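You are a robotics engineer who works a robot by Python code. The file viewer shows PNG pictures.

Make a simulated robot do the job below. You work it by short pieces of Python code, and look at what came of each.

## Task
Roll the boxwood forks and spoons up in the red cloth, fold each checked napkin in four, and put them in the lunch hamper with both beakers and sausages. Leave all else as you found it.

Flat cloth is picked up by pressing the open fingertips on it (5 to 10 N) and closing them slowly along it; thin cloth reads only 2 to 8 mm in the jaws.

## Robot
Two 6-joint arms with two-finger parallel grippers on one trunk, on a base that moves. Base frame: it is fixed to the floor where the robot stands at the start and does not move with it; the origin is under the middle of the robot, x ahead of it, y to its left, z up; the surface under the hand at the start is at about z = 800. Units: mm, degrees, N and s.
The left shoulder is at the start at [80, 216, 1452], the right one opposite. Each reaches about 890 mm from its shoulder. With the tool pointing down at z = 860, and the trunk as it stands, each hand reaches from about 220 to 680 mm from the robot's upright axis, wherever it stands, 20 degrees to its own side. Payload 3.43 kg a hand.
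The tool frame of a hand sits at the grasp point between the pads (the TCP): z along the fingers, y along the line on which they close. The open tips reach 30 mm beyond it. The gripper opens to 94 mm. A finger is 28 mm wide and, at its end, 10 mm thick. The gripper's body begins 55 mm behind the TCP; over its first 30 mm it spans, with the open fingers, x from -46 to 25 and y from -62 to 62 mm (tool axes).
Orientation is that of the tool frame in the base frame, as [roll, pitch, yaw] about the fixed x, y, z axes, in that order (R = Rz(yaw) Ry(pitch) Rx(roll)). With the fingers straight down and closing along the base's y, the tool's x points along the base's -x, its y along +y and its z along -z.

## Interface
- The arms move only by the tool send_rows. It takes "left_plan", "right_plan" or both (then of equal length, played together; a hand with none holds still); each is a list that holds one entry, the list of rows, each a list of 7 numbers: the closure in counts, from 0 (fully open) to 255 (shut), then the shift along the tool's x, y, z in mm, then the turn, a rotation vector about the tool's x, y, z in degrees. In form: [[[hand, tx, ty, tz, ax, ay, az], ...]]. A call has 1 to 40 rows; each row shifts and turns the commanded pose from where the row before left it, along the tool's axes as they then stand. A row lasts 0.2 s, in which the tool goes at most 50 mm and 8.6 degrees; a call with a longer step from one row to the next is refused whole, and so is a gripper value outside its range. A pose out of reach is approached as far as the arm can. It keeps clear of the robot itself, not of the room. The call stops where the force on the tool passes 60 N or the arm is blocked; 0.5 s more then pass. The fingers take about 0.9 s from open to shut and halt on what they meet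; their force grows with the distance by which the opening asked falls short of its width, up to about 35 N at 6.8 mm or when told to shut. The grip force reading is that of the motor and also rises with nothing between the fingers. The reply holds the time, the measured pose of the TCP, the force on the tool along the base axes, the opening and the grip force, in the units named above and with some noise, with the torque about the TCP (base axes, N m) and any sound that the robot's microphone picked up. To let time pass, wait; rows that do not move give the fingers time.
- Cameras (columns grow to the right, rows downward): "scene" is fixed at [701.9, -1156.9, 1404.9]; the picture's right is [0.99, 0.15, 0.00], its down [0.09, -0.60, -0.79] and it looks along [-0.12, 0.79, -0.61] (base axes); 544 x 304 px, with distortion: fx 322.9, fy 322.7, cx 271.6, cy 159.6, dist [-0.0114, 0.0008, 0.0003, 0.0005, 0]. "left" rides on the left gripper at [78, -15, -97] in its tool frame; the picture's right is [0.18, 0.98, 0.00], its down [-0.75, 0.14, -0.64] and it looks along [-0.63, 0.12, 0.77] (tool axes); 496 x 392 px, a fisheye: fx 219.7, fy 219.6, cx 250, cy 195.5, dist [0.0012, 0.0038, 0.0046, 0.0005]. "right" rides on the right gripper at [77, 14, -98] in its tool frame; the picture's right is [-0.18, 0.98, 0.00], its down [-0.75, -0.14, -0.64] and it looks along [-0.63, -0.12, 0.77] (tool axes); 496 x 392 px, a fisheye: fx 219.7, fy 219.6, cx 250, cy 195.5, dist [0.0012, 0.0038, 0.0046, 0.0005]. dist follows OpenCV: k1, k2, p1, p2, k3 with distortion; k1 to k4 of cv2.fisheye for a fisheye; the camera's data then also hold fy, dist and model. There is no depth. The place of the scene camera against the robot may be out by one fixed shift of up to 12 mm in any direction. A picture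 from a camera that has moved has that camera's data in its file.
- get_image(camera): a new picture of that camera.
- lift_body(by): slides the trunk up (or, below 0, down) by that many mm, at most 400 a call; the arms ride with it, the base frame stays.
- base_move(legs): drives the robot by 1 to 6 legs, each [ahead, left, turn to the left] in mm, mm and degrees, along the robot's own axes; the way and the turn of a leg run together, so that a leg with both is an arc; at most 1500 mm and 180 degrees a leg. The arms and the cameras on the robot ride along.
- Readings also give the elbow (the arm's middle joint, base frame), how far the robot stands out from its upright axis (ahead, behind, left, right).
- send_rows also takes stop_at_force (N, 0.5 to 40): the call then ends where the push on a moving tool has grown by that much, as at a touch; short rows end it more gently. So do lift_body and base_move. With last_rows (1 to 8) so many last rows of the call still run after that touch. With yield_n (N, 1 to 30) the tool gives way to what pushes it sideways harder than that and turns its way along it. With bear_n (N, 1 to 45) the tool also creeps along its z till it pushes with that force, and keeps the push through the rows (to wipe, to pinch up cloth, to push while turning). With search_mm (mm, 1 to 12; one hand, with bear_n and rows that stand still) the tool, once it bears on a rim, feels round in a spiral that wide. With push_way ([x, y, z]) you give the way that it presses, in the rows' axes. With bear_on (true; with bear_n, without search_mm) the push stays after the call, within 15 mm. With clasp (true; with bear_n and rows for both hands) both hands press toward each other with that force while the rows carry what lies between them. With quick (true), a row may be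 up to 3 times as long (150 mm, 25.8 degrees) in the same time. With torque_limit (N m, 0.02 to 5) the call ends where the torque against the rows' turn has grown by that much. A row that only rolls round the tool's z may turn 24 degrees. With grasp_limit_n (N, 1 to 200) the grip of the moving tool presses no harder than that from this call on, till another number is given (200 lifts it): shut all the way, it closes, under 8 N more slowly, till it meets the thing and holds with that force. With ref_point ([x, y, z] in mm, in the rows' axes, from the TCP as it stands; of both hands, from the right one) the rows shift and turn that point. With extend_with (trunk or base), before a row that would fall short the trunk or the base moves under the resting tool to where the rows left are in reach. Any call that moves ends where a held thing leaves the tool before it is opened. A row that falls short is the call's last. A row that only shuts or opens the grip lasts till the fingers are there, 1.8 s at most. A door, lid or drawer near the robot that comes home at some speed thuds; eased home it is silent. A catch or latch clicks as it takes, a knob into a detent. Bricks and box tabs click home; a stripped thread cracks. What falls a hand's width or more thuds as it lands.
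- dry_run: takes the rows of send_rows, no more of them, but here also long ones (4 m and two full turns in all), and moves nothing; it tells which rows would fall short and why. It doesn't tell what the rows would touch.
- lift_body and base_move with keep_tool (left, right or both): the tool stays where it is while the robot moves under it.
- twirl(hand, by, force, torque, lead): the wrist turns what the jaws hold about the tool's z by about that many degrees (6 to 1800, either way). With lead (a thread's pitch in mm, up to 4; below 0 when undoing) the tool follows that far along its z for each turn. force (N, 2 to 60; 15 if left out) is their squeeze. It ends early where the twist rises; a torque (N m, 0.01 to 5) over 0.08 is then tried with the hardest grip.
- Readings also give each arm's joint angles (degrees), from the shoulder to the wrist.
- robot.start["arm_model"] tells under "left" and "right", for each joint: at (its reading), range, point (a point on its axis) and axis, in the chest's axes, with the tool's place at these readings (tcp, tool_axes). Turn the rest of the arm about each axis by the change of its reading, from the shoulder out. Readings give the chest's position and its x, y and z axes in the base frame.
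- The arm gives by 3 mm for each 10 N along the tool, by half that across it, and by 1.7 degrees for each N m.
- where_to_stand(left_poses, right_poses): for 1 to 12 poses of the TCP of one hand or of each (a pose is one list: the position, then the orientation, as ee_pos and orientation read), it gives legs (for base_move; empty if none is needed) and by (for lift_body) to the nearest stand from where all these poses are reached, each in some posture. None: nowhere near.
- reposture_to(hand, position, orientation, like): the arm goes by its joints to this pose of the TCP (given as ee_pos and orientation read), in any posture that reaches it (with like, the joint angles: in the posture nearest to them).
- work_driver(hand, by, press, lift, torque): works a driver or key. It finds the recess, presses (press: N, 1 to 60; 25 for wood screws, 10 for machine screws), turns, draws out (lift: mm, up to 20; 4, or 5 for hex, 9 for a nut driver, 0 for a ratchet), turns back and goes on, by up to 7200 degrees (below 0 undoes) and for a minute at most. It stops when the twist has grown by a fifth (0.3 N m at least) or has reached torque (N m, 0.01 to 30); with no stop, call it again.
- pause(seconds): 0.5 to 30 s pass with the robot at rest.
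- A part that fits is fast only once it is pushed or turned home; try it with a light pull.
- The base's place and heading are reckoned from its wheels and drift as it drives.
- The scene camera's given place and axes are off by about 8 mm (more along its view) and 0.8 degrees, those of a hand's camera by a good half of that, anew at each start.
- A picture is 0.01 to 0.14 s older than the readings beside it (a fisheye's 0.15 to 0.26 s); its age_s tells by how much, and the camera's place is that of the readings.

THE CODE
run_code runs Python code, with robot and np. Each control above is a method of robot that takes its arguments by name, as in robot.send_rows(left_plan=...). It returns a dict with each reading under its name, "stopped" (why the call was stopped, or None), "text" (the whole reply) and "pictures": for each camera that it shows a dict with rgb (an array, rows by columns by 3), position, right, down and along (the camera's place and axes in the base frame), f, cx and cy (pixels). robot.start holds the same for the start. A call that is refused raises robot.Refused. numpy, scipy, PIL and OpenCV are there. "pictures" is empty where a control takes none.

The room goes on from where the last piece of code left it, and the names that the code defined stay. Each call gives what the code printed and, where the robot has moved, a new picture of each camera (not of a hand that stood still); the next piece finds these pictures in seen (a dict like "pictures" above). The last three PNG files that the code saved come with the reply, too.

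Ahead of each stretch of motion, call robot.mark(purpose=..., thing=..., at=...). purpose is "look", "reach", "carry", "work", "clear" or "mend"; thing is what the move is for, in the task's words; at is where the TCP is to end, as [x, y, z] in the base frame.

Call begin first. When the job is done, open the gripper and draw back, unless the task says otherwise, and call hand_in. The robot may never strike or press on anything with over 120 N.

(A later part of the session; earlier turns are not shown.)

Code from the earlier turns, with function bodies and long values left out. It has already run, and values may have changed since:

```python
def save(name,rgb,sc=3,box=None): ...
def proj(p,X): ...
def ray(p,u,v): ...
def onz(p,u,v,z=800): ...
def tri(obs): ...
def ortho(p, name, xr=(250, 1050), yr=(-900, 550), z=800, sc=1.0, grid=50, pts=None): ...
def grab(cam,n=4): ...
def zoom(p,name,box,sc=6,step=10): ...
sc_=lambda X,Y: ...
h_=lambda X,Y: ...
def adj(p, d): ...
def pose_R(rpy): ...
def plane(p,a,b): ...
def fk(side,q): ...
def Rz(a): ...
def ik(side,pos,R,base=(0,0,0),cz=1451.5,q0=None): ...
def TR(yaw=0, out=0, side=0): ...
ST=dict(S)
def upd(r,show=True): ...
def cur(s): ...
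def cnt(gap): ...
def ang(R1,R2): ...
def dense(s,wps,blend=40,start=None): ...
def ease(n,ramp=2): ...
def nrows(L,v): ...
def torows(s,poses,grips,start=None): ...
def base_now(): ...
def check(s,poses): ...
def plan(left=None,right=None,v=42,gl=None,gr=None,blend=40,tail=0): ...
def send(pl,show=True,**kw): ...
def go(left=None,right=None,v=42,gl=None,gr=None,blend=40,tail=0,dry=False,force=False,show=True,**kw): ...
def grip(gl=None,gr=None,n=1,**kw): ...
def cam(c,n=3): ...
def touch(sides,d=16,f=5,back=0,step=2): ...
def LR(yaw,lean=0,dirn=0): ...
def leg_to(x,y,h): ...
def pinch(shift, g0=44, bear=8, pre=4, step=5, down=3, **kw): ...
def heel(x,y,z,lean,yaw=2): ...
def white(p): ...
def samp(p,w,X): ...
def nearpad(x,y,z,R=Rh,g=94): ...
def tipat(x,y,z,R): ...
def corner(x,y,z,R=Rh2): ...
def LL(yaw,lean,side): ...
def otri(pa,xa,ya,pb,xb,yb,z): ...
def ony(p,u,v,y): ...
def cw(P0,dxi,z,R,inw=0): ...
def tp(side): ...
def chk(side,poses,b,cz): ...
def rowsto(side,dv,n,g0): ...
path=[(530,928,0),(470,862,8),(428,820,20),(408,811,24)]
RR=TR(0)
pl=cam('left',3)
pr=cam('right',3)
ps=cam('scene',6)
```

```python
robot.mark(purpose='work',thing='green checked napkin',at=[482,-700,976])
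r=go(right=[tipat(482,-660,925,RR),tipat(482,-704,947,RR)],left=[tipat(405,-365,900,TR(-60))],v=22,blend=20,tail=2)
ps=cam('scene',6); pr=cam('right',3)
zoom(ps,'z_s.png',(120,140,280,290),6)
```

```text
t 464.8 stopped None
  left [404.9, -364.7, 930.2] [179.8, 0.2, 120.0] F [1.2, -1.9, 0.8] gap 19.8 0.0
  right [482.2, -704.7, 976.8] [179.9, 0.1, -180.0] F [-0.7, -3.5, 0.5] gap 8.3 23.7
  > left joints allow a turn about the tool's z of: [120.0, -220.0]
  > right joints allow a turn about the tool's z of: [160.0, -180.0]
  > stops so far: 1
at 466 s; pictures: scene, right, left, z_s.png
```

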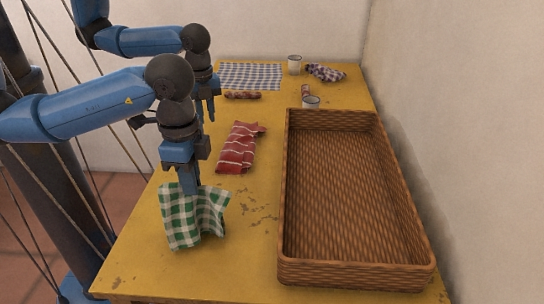

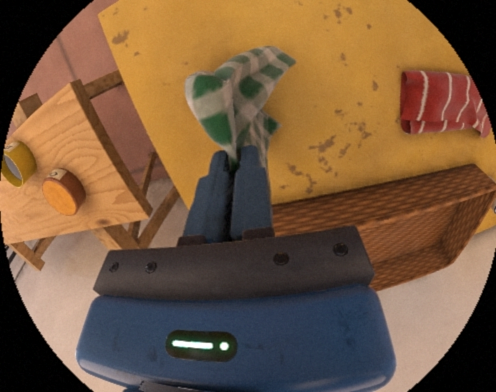

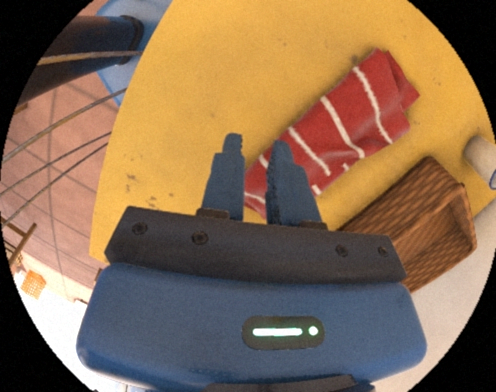

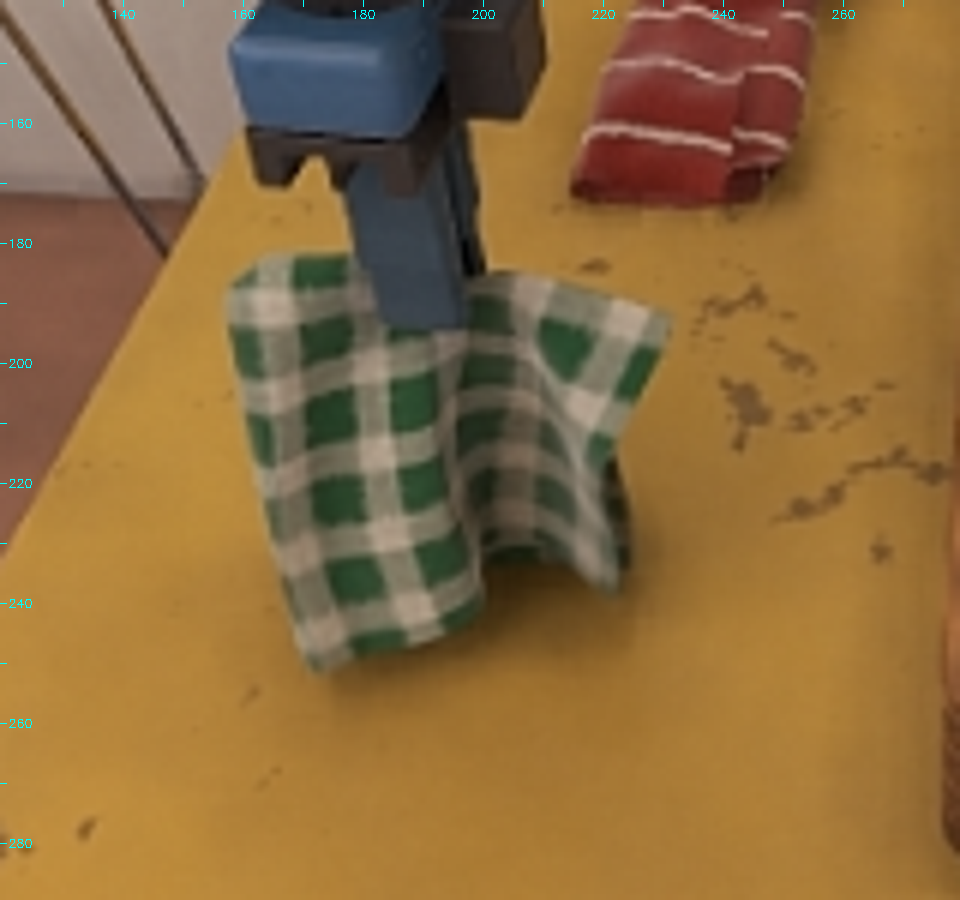

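```python
robot.mark(purpose='work',thing='green checked napkin',at=[482,-550,840])
path=[(-745,950,0),(-715,922,3),(-640,860,12),(-590,822,20),(-560,812,22)]
r=go(right=[tipat(482,y,z,LR(0,l,-90)) for y,z,l in path],v=20,blend=20,tail=2)
ps=cam('scene',6); pr=cam('right',3)
zoom(ps,'z_s.png',(140,140,280,270),7)
```

```text
t 469.6 stopped None
  left [404.9, -364.8, 930.1] [179.8, 0.2, 120.0] F [0.8, -1.8, 0.8] gap 19.8 0.0
  right [481.7, -548.9, 839.9] [-158.0, -0.1, 179.8] F [-1.4, -0.8, 0.4] gap 8.3 23.1
  > right joints allow a turn about the tool's z of: [120.0, -210.0]
  > stops so far: 1
at 470 s; pictures: scene, right, z_s.png
```

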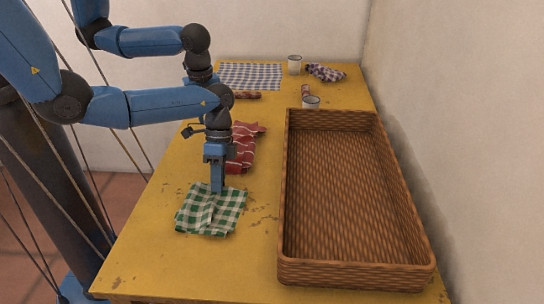

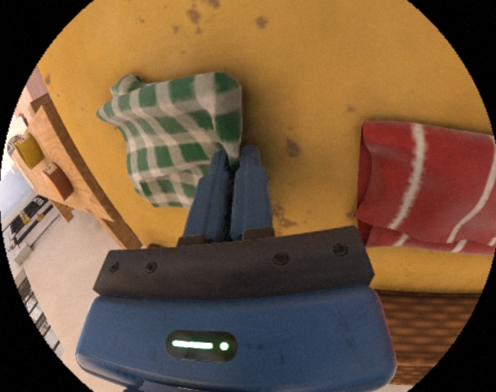

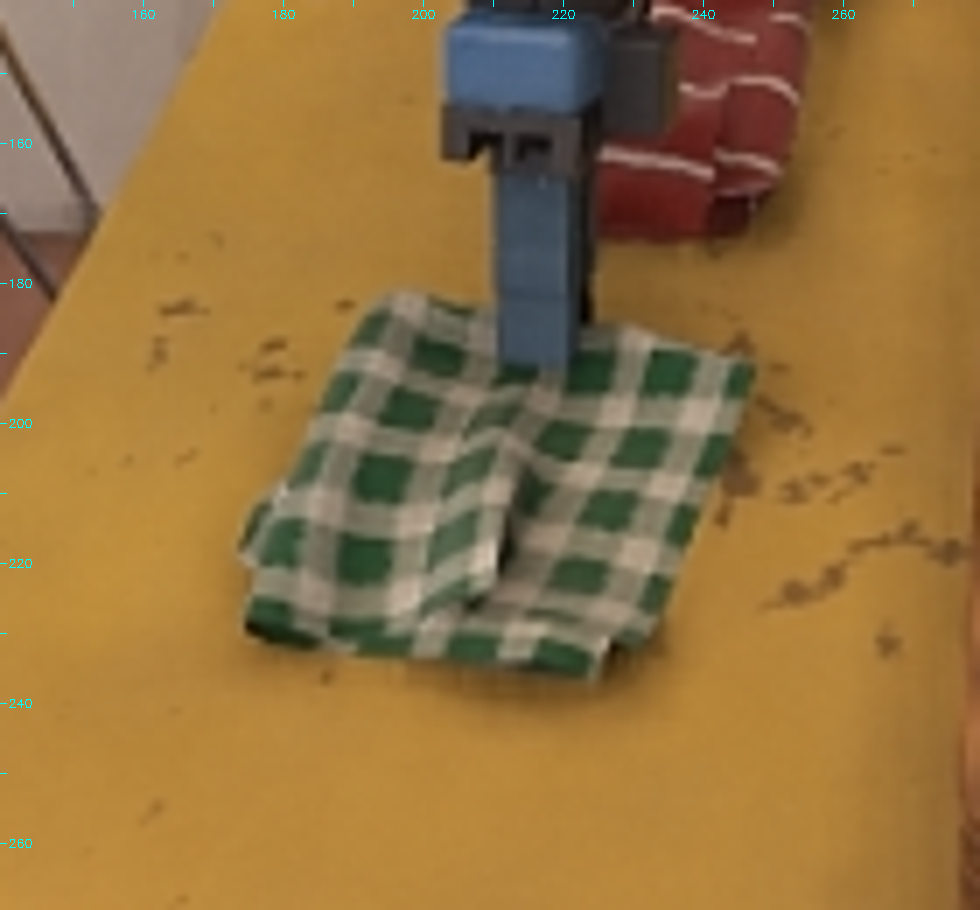

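```python
robot.mark(purpose='clear',thing='green checked napkin',at=[490,-560,920])
r=grip(gr=cnt(24))
r=go(right=[tipat(482,-532,818,LR(0,22,-90)),tipat(484,-530,850,LR(0,12,-90)),tipat(500,-560,895,TR(10))],v=28,blend=15,gr=cnt(24),tail=2)
ps=cam('scene',6); pr=cam('right',3)
zoom(ps,'z_s.png',(150,160,270,260),8)
ortho(pr,'o_r.png',(370,600),(-740,-490),808,4,20)
```

```text
t 470.4 stopped None
  left [404.8, -364.7, 930.2] [179.8, 0.2, 120.0] F [0.9, -1.8, 0.8] gap 19.8 0.0
  right [481.8, -548.8, 839.6] [-158.0, -0.1, 179.8] F [-1.7, -0.9, 0.5] gap 24.3 0.1
  > right joints allow a turn about the tool's z of: [120.0, -210.0]
  > stops so far: 1
t 472.7 stopped None
  left [404.8, -364.7, 930.2] [179.8, 0.2, 120.0] F [1.2, -0.8, 0.2] gap 19.8 0.0
  right [499.2, -559.3, 924.9] [-179.7, 0.0, -169.7] F [-1.8, -1.4, -1.1] gap 24.3 0.0
  > right joints allow a turn about the tool's z of: [150.0, -190.0]
  > stops so far: 1
at 473 s; pictures: scene, right, z_s.png, o_r.png
```

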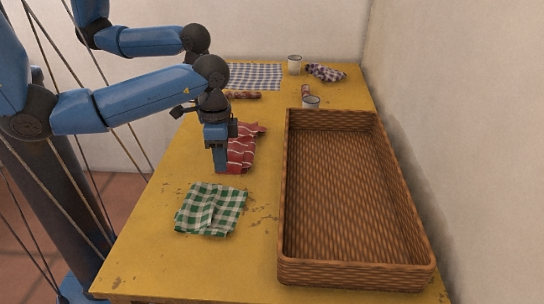

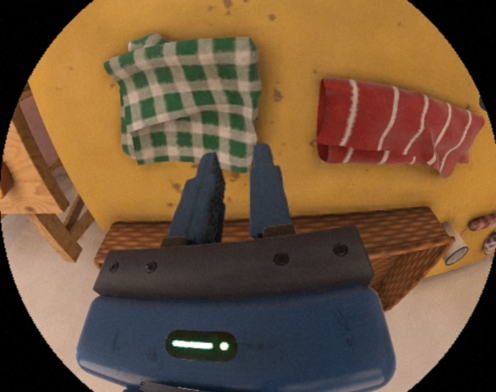

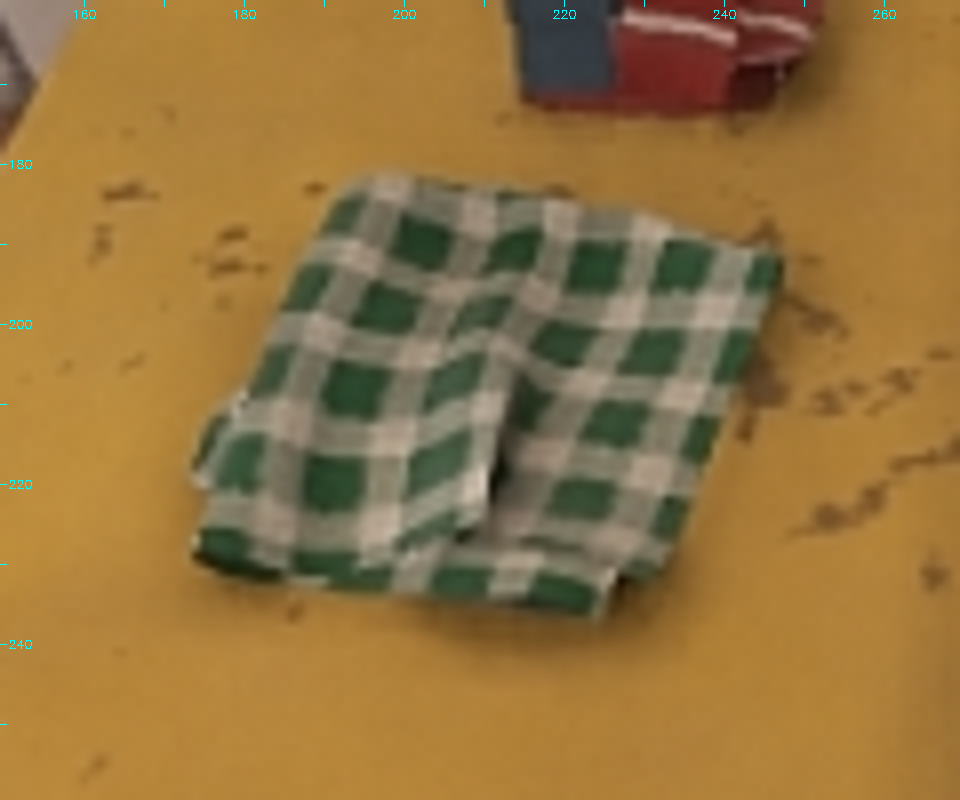

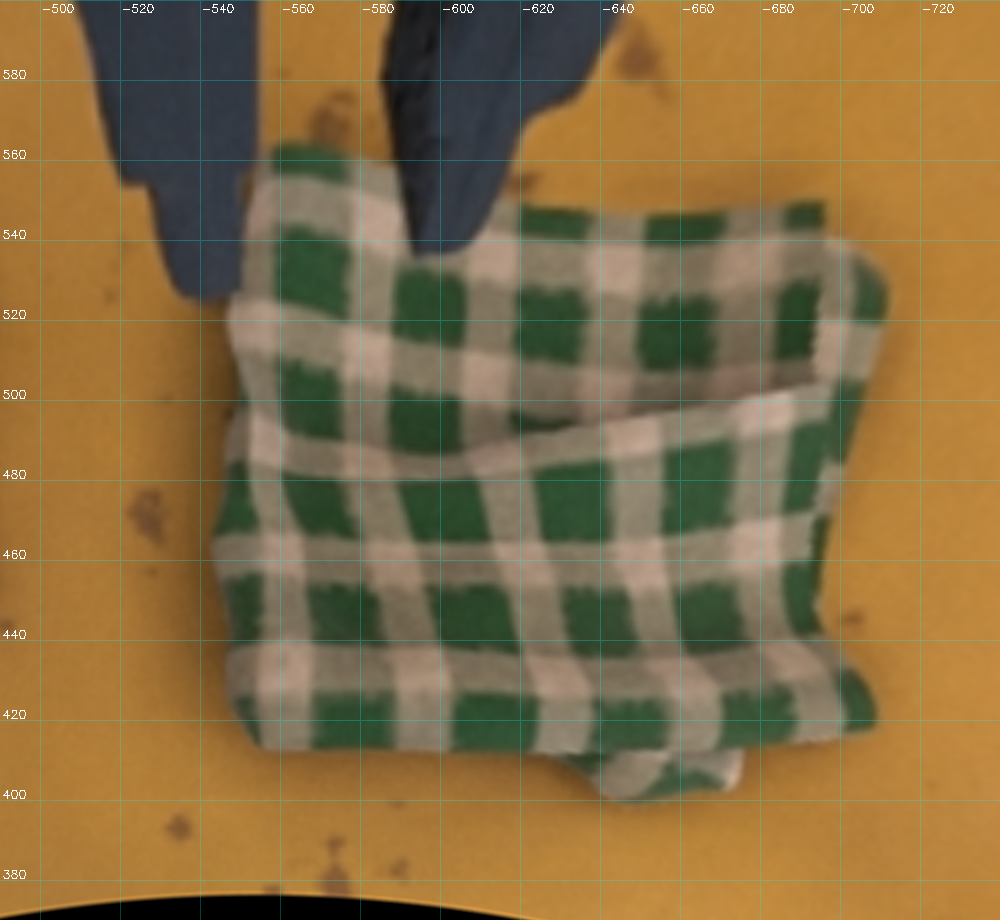

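```python
B=[25,60,3.3]
for c in (1478,1440,1400):
    print(c,chk('left',[tipat(271,202,802,TR(6)),tipat(262,290,945,TR(6)),tipat(277,140,812,LR(6,20,96))],B,c),chk('right',[tipat(539,220,802,TR(6)),tipat(528,310,945,TR(6)),tipat(543,160,812,LR(6,20,96))],B,c))
```

```text
1478 [(103, -79, 0.0), (132, -102, 0.0), (90, -98, 0.0)] [(23, -58, 26.1), (23, -75, 3.2), (40, -63, 0.0)]
1440 [(111, -86, 0.0), (138, -110, 0.0), (98, -105, 0.0)] [(23, -64, 7.9), (35, -86, 0.0), (54, -72, 0.0)]
1400 [(118, -92, 0.0), (145, -114, 11.1), (106, -112, 0.0)] [(36, -76, 0.0), (45, -94, 0.0), (64, -80, 0.0)]
at 473 s; pictures: none, as the robot has not moved
```

```python
import inspect
ps=cam('scene','s0')
print(base_now(), cur('left')[0], cur('right')[0])
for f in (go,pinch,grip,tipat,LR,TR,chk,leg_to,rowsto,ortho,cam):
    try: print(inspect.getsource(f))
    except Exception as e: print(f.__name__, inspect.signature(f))
ortho(ps,'o1',(180,980),(-850,450),800,1,50)
zoom(ps,'z1',(60,40,480,290),3)
```

```text
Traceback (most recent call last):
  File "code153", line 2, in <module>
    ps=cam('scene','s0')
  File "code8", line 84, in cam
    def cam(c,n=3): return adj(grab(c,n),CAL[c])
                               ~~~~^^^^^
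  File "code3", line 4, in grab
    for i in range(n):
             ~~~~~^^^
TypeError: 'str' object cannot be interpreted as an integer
at 473 s; pictures: none, as the robot has not moved
```

```python
import inspect
ps=cam('scene')
print(base_now(), cur('left')[0], cur('right')[0])
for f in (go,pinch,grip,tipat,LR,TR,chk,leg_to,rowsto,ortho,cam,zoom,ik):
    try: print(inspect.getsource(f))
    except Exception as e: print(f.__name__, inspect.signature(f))
ortho(ps,'o1',(180,980),(-850,450),800,1,50)
zoom(ps,'z1',(60,40,480,290),3)
```

```text
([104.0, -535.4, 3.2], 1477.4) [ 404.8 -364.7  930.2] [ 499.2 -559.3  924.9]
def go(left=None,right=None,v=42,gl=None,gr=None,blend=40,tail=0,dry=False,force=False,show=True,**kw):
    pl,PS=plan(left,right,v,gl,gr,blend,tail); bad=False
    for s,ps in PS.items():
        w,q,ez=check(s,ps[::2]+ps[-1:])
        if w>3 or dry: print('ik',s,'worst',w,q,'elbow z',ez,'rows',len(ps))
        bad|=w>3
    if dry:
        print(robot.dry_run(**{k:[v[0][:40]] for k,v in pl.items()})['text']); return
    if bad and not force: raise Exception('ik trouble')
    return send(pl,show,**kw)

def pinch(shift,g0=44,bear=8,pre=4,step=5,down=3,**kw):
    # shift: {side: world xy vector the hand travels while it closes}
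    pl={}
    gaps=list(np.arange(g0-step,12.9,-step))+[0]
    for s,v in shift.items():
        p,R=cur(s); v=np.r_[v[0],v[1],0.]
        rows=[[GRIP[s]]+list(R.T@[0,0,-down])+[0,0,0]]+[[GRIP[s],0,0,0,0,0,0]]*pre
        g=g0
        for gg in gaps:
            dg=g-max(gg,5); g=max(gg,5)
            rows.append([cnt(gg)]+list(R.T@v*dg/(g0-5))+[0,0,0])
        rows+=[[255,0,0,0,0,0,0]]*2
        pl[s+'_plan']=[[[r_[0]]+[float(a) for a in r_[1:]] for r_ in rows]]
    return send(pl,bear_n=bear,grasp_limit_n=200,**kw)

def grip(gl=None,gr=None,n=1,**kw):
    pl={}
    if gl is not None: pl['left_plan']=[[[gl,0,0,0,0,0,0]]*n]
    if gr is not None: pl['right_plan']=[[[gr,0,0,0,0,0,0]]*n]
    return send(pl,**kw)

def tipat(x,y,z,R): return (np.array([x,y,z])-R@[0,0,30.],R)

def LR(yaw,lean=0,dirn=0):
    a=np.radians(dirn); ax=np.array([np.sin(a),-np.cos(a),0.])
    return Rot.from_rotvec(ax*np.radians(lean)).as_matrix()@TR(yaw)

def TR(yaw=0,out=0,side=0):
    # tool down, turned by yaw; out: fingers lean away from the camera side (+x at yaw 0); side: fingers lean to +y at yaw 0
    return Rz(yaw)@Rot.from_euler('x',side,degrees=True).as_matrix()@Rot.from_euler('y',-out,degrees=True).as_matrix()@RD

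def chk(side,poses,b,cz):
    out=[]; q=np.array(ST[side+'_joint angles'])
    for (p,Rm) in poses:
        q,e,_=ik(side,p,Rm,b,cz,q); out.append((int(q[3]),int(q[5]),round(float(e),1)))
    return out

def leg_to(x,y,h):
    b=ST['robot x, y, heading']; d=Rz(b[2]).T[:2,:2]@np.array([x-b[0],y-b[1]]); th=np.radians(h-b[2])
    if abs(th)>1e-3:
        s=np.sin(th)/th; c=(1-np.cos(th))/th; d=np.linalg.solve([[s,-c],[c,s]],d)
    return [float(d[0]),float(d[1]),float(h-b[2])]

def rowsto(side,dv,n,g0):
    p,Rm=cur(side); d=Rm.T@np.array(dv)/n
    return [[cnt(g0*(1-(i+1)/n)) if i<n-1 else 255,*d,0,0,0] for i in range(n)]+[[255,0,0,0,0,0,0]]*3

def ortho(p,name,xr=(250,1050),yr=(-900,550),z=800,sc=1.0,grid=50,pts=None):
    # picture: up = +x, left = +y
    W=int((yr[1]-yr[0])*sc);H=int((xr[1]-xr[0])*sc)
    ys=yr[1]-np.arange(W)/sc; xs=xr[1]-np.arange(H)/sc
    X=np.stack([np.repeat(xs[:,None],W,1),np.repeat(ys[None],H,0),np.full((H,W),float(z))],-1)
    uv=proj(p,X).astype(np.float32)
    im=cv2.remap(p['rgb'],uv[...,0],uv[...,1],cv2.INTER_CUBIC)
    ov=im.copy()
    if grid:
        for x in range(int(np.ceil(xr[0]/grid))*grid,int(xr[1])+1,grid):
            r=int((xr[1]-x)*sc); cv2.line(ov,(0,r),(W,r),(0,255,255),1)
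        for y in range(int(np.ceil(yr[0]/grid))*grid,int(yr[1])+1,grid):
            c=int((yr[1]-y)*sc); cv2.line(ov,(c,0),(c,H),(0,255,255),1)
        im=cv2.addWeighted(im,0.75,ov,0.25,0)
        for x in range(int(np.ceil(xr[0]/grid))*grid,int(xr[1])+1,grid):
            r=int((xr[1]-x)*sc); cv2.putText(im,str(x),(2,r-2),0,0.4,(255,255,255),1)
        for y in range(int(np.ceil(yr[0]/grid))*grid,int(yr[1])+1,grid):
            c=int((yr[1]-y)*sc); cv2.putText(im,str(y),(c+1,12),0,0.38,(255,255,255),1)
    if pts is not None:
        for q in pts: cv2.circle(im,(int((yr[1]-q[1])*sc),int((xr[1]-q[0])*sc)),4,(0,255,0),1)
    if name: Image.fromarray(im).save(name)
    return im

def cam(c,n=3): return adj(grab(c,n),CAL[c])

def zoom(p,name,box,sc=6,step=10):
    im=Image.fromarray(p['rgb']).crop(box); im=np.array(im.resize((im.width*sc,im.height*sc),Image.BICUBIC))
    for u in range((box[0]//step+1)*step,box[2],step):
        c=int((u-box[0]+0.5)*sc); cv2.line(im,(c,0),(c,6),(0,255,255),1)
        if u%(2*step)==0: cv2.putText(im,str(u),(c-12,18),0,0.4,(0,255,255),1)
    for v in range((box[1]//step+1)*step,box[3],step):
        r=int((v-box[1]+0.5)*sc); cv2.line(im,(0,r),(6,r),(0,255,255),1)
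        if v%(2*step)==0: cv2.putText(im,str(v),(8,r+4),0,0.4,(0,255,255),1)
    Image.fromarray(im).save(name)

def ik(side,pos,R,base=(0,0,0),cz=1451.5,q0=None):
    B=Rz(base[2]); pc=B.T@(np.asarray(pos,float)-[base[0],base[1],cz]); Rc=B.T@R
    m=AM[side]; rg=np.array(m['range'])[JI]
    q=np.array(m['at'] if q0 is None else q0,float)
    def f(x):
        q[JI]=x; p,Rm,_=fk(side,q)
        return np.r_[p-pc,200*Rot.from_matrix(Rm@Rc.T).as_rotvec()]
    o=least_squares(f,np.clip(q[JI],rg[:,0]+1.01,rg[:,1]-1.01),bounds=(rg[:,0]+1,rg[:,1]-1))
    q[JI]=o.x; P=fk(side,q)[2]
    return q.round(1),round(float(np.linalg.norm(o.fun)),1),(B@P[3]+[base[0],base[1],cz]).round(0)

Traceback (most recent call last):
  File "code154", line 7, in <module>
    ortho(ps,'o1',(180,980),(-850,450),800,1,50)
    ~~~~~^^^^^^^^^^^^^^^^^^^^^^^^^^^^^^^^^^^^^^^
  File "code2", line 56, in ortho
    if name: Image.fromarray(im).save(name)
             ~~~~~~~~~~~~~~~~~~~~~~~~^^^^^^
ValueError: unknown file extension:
at 473 s; pictures: none, as the robot has not moved
```

```python
ortho(ps,'o1.png',(180,980),(-850,450),800,1,50)
zoom(ps,'z1.png',(60,40,480,290),3)
```

```text
at 473 s; pictures: o1.png, z1.png
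```

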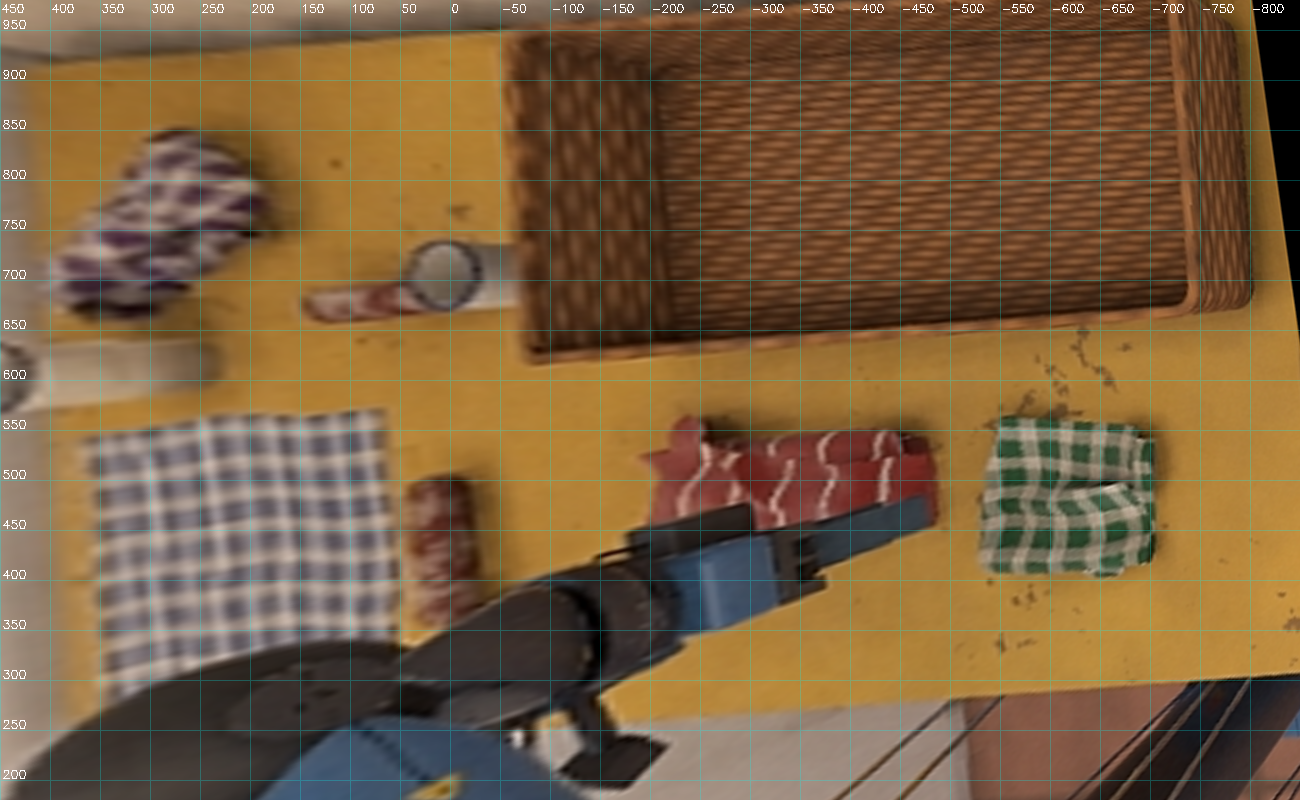

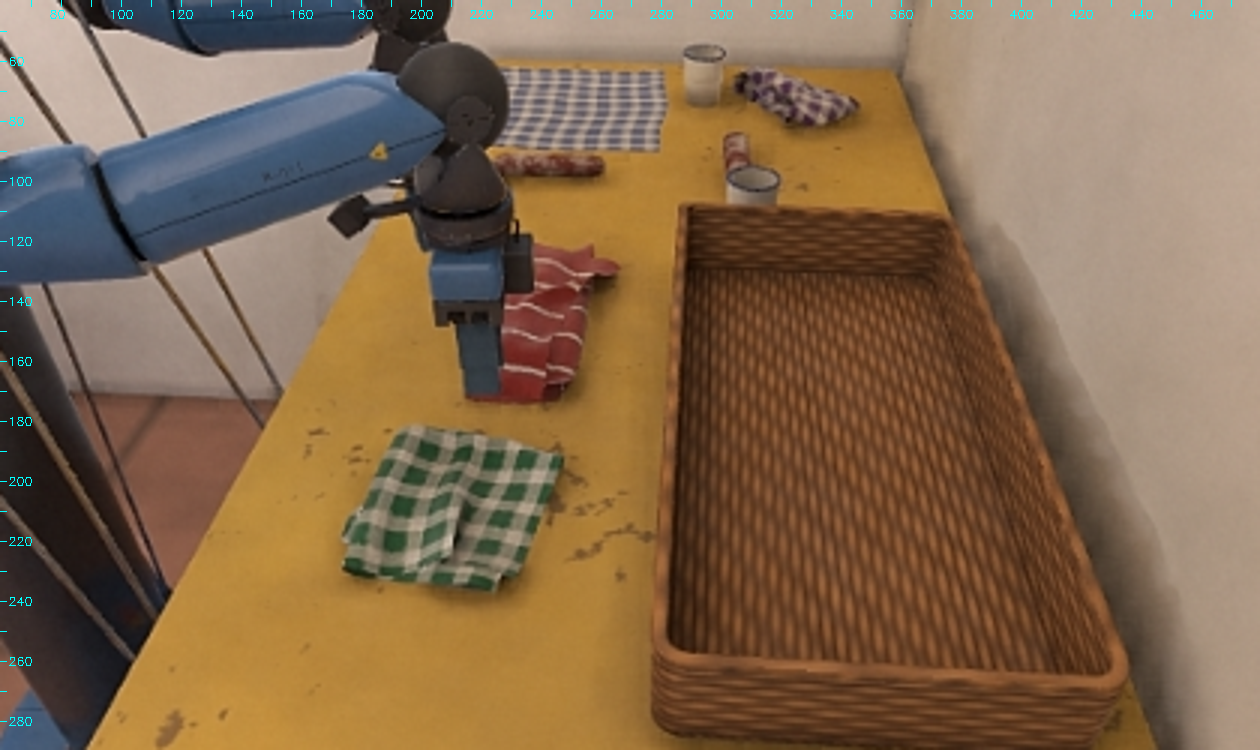

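```python
b=[25,60,3.3]
for cz in (1410,1425,1440):
    L=[tipat(271,202,802,TR(6)),tipat(271,202,945,TR(6)),tipat(278,130,885,TR(6)),tipat(287,55,811,TR(6)),tipat(287,55,811,LR(6,15,96))]
    Rr=[tipat(539,220,802,TR(6)),tipat(539,220,945,TR(6)),tipat(546,148,885,TR(6)),tipat(555,73,811,TR(6)),tipat(555,73,811,LR(6,15,96))]
    print(cz,chk('left',L,b,cz),chk('right',Rr,b,cz))
    print([ik('left',p,R,b,cz,ST['left_joint angles'])[2] for p,R in L])
    print([ik('right',p,R,b,cz,ST['right_joint angles'])[2] for p,R in Rr])
print({k:v for k,v in ST.items() if 'stand' in k or 'elbow' in k})
```

```text
1410 [(116, -91, 0.0), (141, -114, 10.8), (126, -108, 0.0), (105, -96, 0.0), (96, -108, 0.0)] [(31, -73, 0.0), (67, -103, 0.0), (70, -98, 0.0), (65, -88, 0.0), (69, -85, 0.0)]
[array([ -21.,  329., 1067.]), array([ -15.,  327., 1065.]), array([  35.,  326., 1054.]), array([  78.,  297., 1047.]), array([ 109.,  256., 1047.])]
[array([ 318.,   26., 1163.]), array([ 301.,   11., 1140.]), array([ 284.,  -35., 1108.]), array([ 273.,  -71., 1091.]), array([ 264.,  -97., 1081.])]
1425 [(113, -88, 0.0), (138, -114, 3.3), (123, -105, 0.0), (103, -93, 0.0), (93, -105, 0.0)] [(23, -67, 1.2), (65, -101, 0.0), (68, -96, 0.0), (62, -85, 0.0), (65, -82, 0.0)]
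[array([ -19.,  328., 1082.]), array([ -11.,  325., 1079.]), array([  32.,  328., 1069.]), array([  78.,  296., 1062.]), array([ 110.,  255., 1062.])]
[array([ 328.,   35., 1193.]), array([ 300.,   10., 1154.]), array([ 284.,  -35., 1123.]), array([ 276.,  -70., 1107.]), array([ 266.,  -96., 1098.])]
1440 [(111, -86, 0.0), (136, -112, 0.0), (121, -103, 0.0), (100, -91, 0.0), (90, -102, 0.0)] [(23, -64, 7.9), (63, -98, 0.0), (65, -93, 0.0), (58, -82, 0.0), (62, -79, 0.0)]
[array([ -17.,  328., 1096.]), array([ -11.,  325., 1094.]), array([  31.,  330., 1085.]), array([  79.,  296., 1077.]), array([ 111.,  254., 1077.])]
[array([ 324.,   31., 1202.]), array([ 299.,    9., 1168.]), array([ 284.,  -34., 1138.]), array([ 279.,  -68., 1125.]), array([ 270.,  -95., 1114.])]
{'left_elbow': [91.0, -298.0, 1123.0], 'right_elbow': [227.0, -727.0, 1115.0], 'stands out': [440.0, 380.0, 370.0, 360.0]}
at 473 s; pictures: none, as the robot has not moved
```

```python
print(robot.start['text'][:1500])
for b in ([25,60,3.3],[25,50,12],[35,40,15],[30,30,20]):
  for cz in (1410,1425):
    L=[tipat(271,202,802,TR(6)),tipat(271,202,945,TR(6)),tipat(287,55,811,LR(6,15,96))]
    Rr=[tipat(539,220,802,TR(6)),tipat(539,220,945,TR(6)),tipat(555,73,811,LR(6,15,96))]
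    print(b,cz,chk('left',L,b,cz),chk('right',Rr,b,cz),[ik('left',p,R,b,cz,ST['left_joint angles'])[2] for p,R in L[:2]])
```

```text
time_s: 0.0
left_ee_pos: [451.5, 91.6, 984.9]
left_orientation: [-180.0, 0.0, -179.9]
left_wrist_force: [0.0, 0.0, 0.0]
left_ft_torque: [0.0, 0.0, 0.0]
left_finger_gap: 94.1
left_finger_force: 0.0
left_joint angles: [-18.5, 7.7, 0.0, 105.8, 0.0, -113.5, 18.5]
left_elbow: [161.0, 189.0, 1098.0]
right_ee_pos: [414.4, -260.3, 947.8]
right_orientation: [-180.0, 0.0, -180.0]
right_wrist_force: [0.0, 0.0, 0.0]
right_ft_torque: [0.0, 0.0, 0.0]
right_finger_gap: 94.1
right_finger_force: 0.2
right_joint angles: [7.6, -2.0, 0.0, 110.4, 0.0, -108.4, -7.6]
right_elbow: [104.0, -219.0, 1088.0]
trunk travel left (down, up): [-783.0, 57.0]
robot x, y, heading: [-0.6, 3.0, -0.3]
stands out: [500.0, 330.0, 300.0, 320.0]
chest position: [0.3, -0.0, 1451.5]
chest axes: [[1.0, 0.0, -0.0002], [0.0, 1.0, 0.0], [0.0002, 0.0, 1.0]]
[25, 60, 3.3] 1410 [(116, -91, 0.0), (141, -114, 10.8), (96, -108, 0.0)] [(31, -73, 0.0), (67, -103, 0.0), (69, -85, 0.0)] [array([ -21.,  329., 1067.]), array([ -15.,  327., 1065.])]
[25, 60, 3.3] 1425 [(113, -88, 0.0), (138, -114, 3.3), (93, -105, 0.0)] [(23, -67, 1.2), (65, -101, 0.0), (65, -82, 0.0)] [array([ -19.,  328., 1082.]), array([ -11.,  325., 1079.])]
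[25, 50, 12] 1410 [(113, -92, 0.0), (137, -114, 15.4), (92, -107, 0.0)] [(47, -80, 0.0), (76, -107, 0.0), (77, -87, 0.0)] [array([ -30.,  309., 1058.]), array([ -25.,  307., 1057.])]
[25, 50, 12] 1425 [(110, -90, 0.0), (135, -114, 7.7), (90, -104, 0.0)] [(42, -76, 0.0), (74, -105, 0.0), (74, -84, 0.0)] [array([ -28.,  308., 1073.]), array([ -21.,  306., 1071.])]
[35, 40, 15] 1410 [(113, -92, 0.0), (137, -114, 15.2), (93, -107, 0.0)] [(53, -82, 0.0), (79, -108, 0.0), (81, -88, 0.0)] [array([ -34.,  297., 1058.]), array([ -28.,  295., 1057.])]
[35, 40, 15] 1425 [(110, -90, 0.0), (135, -114, 7.6), (90, -104, 0.0)] [(48, -79, 0.0), (77, -106, 0.0), (78, -85, 0.0)] [array([ -32.,  297., 1073.]), array([ -24.,  294., 1071.])]
[30, 30, 20] 1410 [(111, -93, 0.0), (134, -114, 17.7), (91, -106, 0.0)] [(56, -84, 0.0), (82, -109, 0.0), (83, -88, 0.0)] [array([ -39.,  277., 1053.]), array([ -34.,  276., 1052.])]
[30, 30, 20] 1425 [(108, -91, 0.0), (132, -114, 9.9), (89, -103, 0.0)] [(52, -80, 0.0), (80, -107, 0.0), (80, -86, 0.0)] [array([ -38.,  277., 1068.]), array([ -31.,  275., 1067.])]
at 473 s; pictures: none, as the robot has not moved
```

```python
b=[35,45,12];cz=1435
print(chk('left',[tipat(271,202,802,TR(6)),tipat(271,202,945,TR(6)),tipat(271,202,945,LR(6,6,6))],b,cz),chk('right',[tipat(539,220,802,TR(6)),tipat(539,220,945,TR(6))],b,cz))
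robot.mark(purpose='reach',thing='blue checked napkin',at=[271,202,836])
l1=leg_to(35,45,12); print(l1)
upd(robot.base_move(legs=[l1]))
upd(robot.lift_body(by=1435-base_now()[1]))
print(base_now(),cur('left')[0],cur('right')[0])
ps=cam('scene');pl=cam('left');pr=cam('right')
ortho(pl,'ol.png',(180,760),(-100,450),800,1.5,50)
ortho(pr,'or.png',(180,760),(-100,450),800,1.5,50)
```

```text
[(109, -88, 0.0), (134, -114, 1.2), (137, -107, 0.0)] [(40, -74, 0.0), (73, -103, 0.0)]
[8.375966929104145, 585.0020187899823, 8.8]
t 476.8 stopped None
  left [306.1, 262.9, 930.3] [179.8, 0.1, 129.1] F [1.7, -0.4, 1.0] gap 19.8 0.1
  right [430.4, 85.4, 925.2] [-179.9, 0.0, -160.6] F [0.0, -1.5, 2.9] gap 24.3 0.0
  > stops so far: 1
t 477.9 stopped None
  left [306.2, 263.9, 888.3] [179.8, 0.2, 129.1] F [1.6, -0.1, 1.7] gap 19.8 0.1
  right [430.4, 86.3, 883.5] [-179.8, 0.1, -160.6] F [-1.8, -1.4, 0.7] gap 24.3 0.1
  > stops so far: 1
([36.8, 49.7, 12.1], 1434.7) [306.2 263.9 888.3] [430.4  86.3 883.5]
at 478 s; pictures: scene, right, left, ol.png, or.png
```

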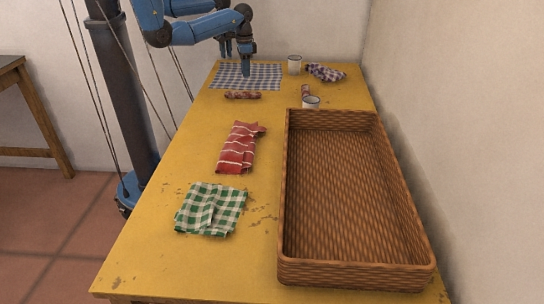

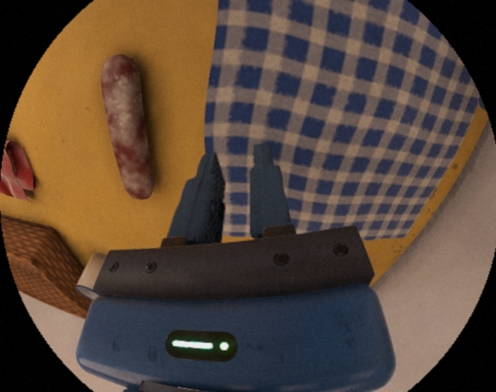

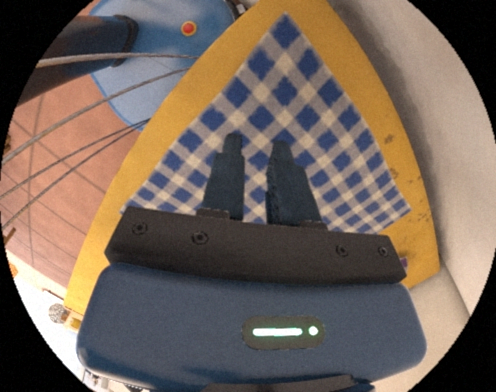

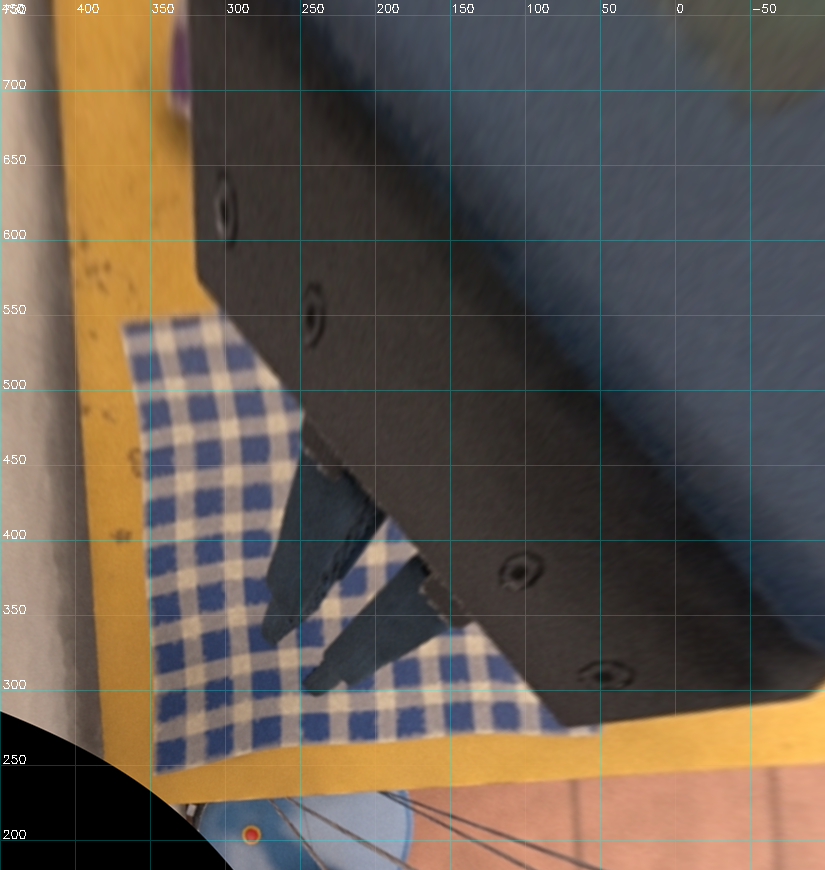

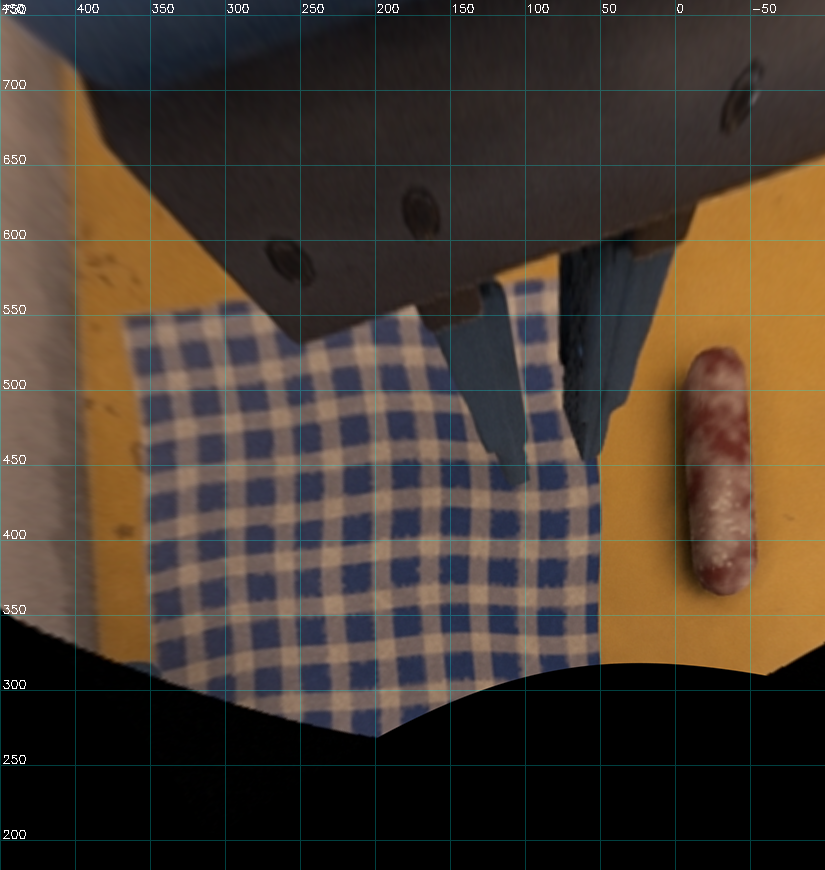

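```python
robot.mark(purpose='reach',thing='blue checked napkin',at=[283,199,836])
RL=TR(4); RRr=LR(4,4,4)
go(left=[tipat(286,205,835,RL),tipat(283,199.5,808,RL)],right=[tipat(535,205,850,RRr),tipat(548,217,825,RRr),tipat(549,217,808,RRr)],gl=cnt(52),gr=cnt(52),v=36,blend=15,tail=1)
ps=cam('scene');pl=cam('left');pr=cam('right')
ortho(pl,'ol.png',(200,400),(30,380),800,3,25)
ortho(pr,'or.png',(450,680),(30,380),800,3,25)
zoom(ps,'z1.png',(200,20,360,110),7)
```

```text
t 480.7 stopped None
  left [283.3, 199.3, 837.5] [179.8, 0.0, -176.1] F [1.8, -0.5, 2.4] gap 51.8 0.1
  right [546.0, 216.8, 837.1] [-180.0, 4.0, -175.7] F [0.0, -3.1, 1.2] gap 52.2 0.0
  > left joints allow a turn about the tool's z of: [190.0, -140.0]
  > right joints allow a turn about the tool's z of: [130.0, -210.0]
  > stops so far: 1
at 481 s; pictures: scene, right, left, ol.png, or.png, z1.png
```

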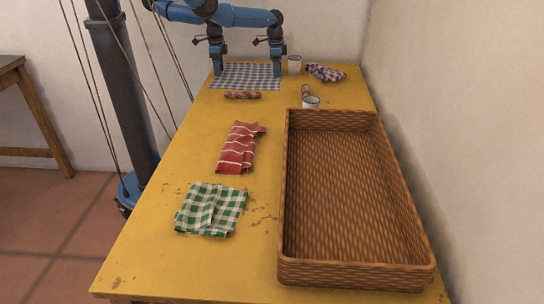

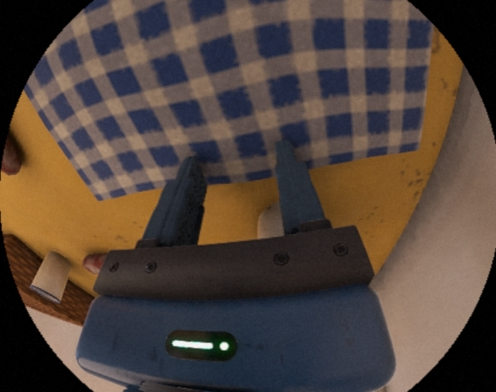

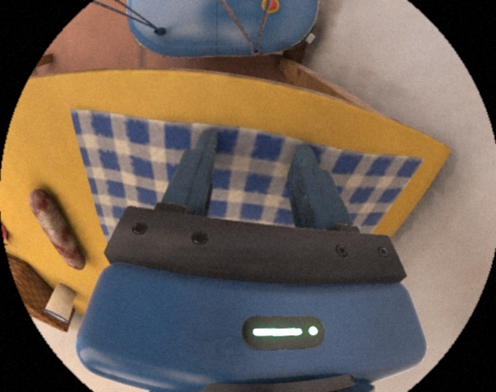

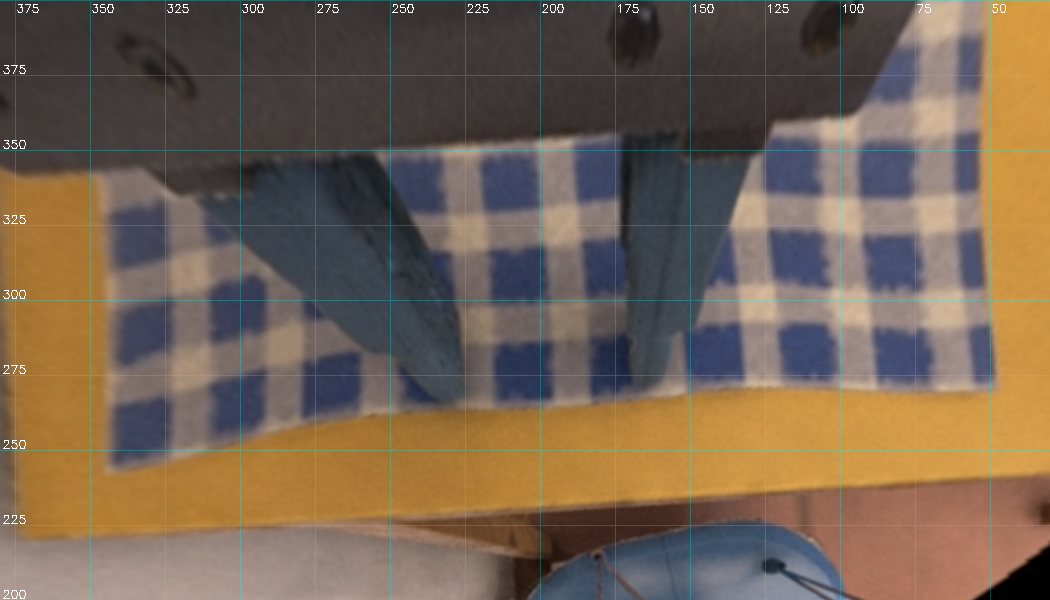

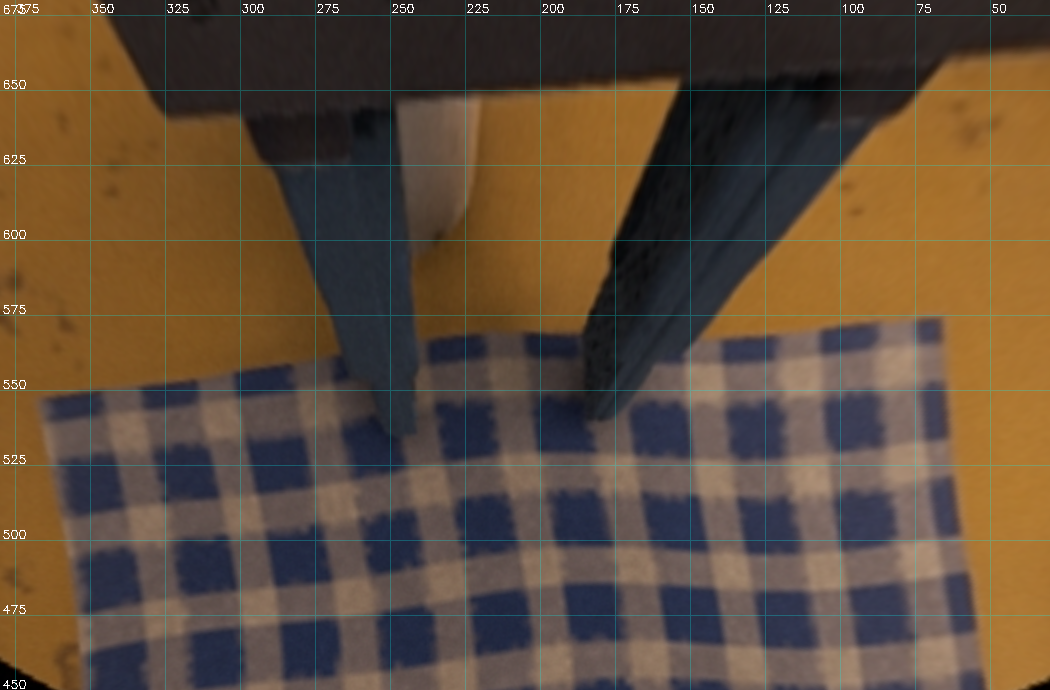

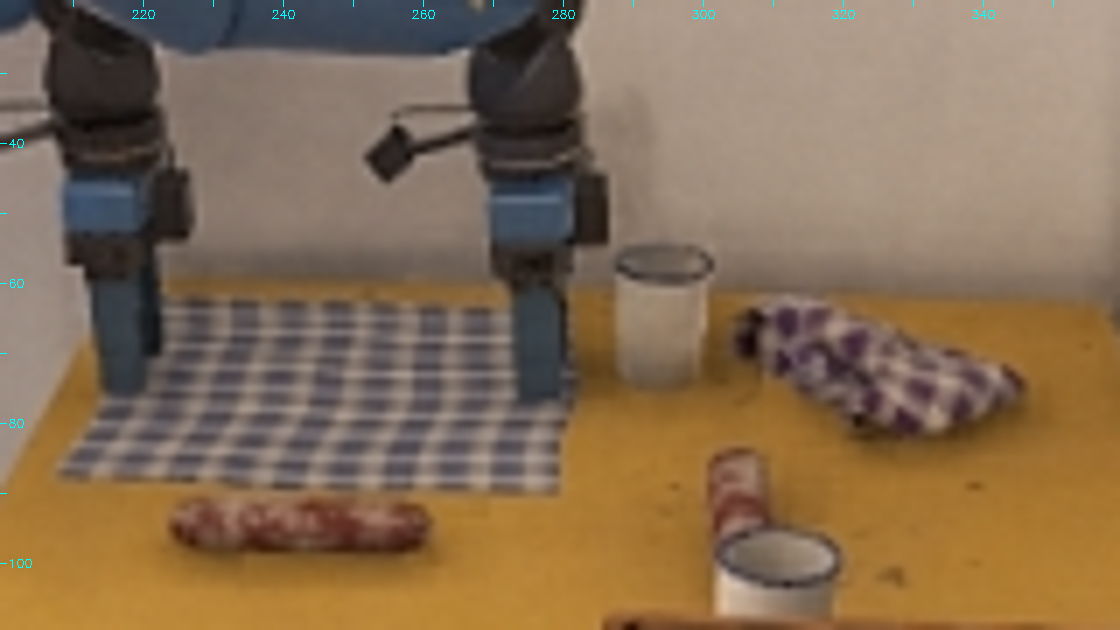

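```python
robot.mark(purpose='reach',thing='blue checked napkin',at=[283,198,831])
pinch({'left':(0,-1.5),'right':(0,0)},g0=52,bear=7,step=4.8,down=4)
print(tp('left'),tp('right'))
```

```text
t 485.4 stopped None
  left [282.6, 196.9, 831.3] [179.9, 0.2, -176.1] F [1.2, 1.7, 5.9] gap 1.9 34.8
  right [546.9, 217.6, 831.8] [179.8, 4.1, -176.0] F [0.6, -1.1, 6.7] gap 1.9 34.9
  > left joints allow a turn about the tool's z of: [190.0, -140.0]
  > right joints allow a turn about the tool's z of: [130.0, -210.0]
  > stops so far: 1
[282.70091561 196.95936112 801.30022846] [549.0323805  217.85408583 801.87695881]
at 485 s; pictures: scene, right, left
```

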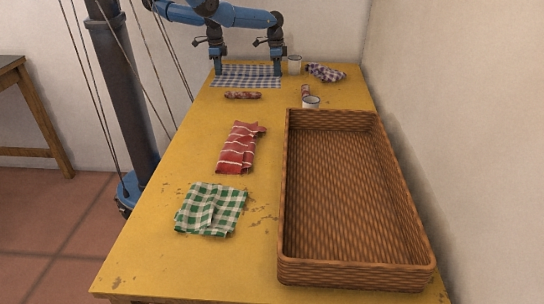

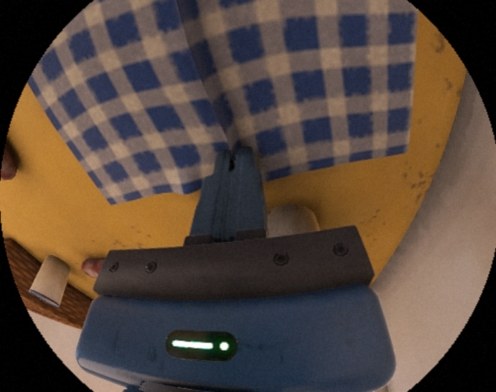

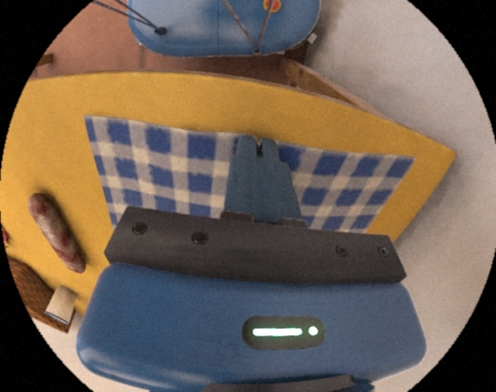

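```python
robot.mark(purpose='work',thing='blue checked napkin',at=[283,198,975])
go(left=[tipat(283,197,945,LR(4,4,4))],right=[tipat(548,217.5,945,LR(4,4,4))],v=24,tail=1)
ps=cam('scene');pl=cam('left');pr=cam('right')
zoom(ps,'z1.png',(200,20,360,110),7)
```

```text
t 487.5 stopped None
  left [281.7, 197.0, 972.5] [-179.9, 3.6, -175.7] F [0.7, -0.6, -1.5] gap 1.9 35.7
  right [545.9, 216.4, 971.7] [-179.8, 4.0, -176.0] F [1.0, -1.3, -1.6] gap 1.9 34.8
  > left joints allow a turn about the tool's z of: [190.0, -140.0]
  > right joints allow a turn about the tool's z of: [130.0, -210.0]
  > stops so far: 1
at 489 s; pictures: scene, right, left, z1.png
```

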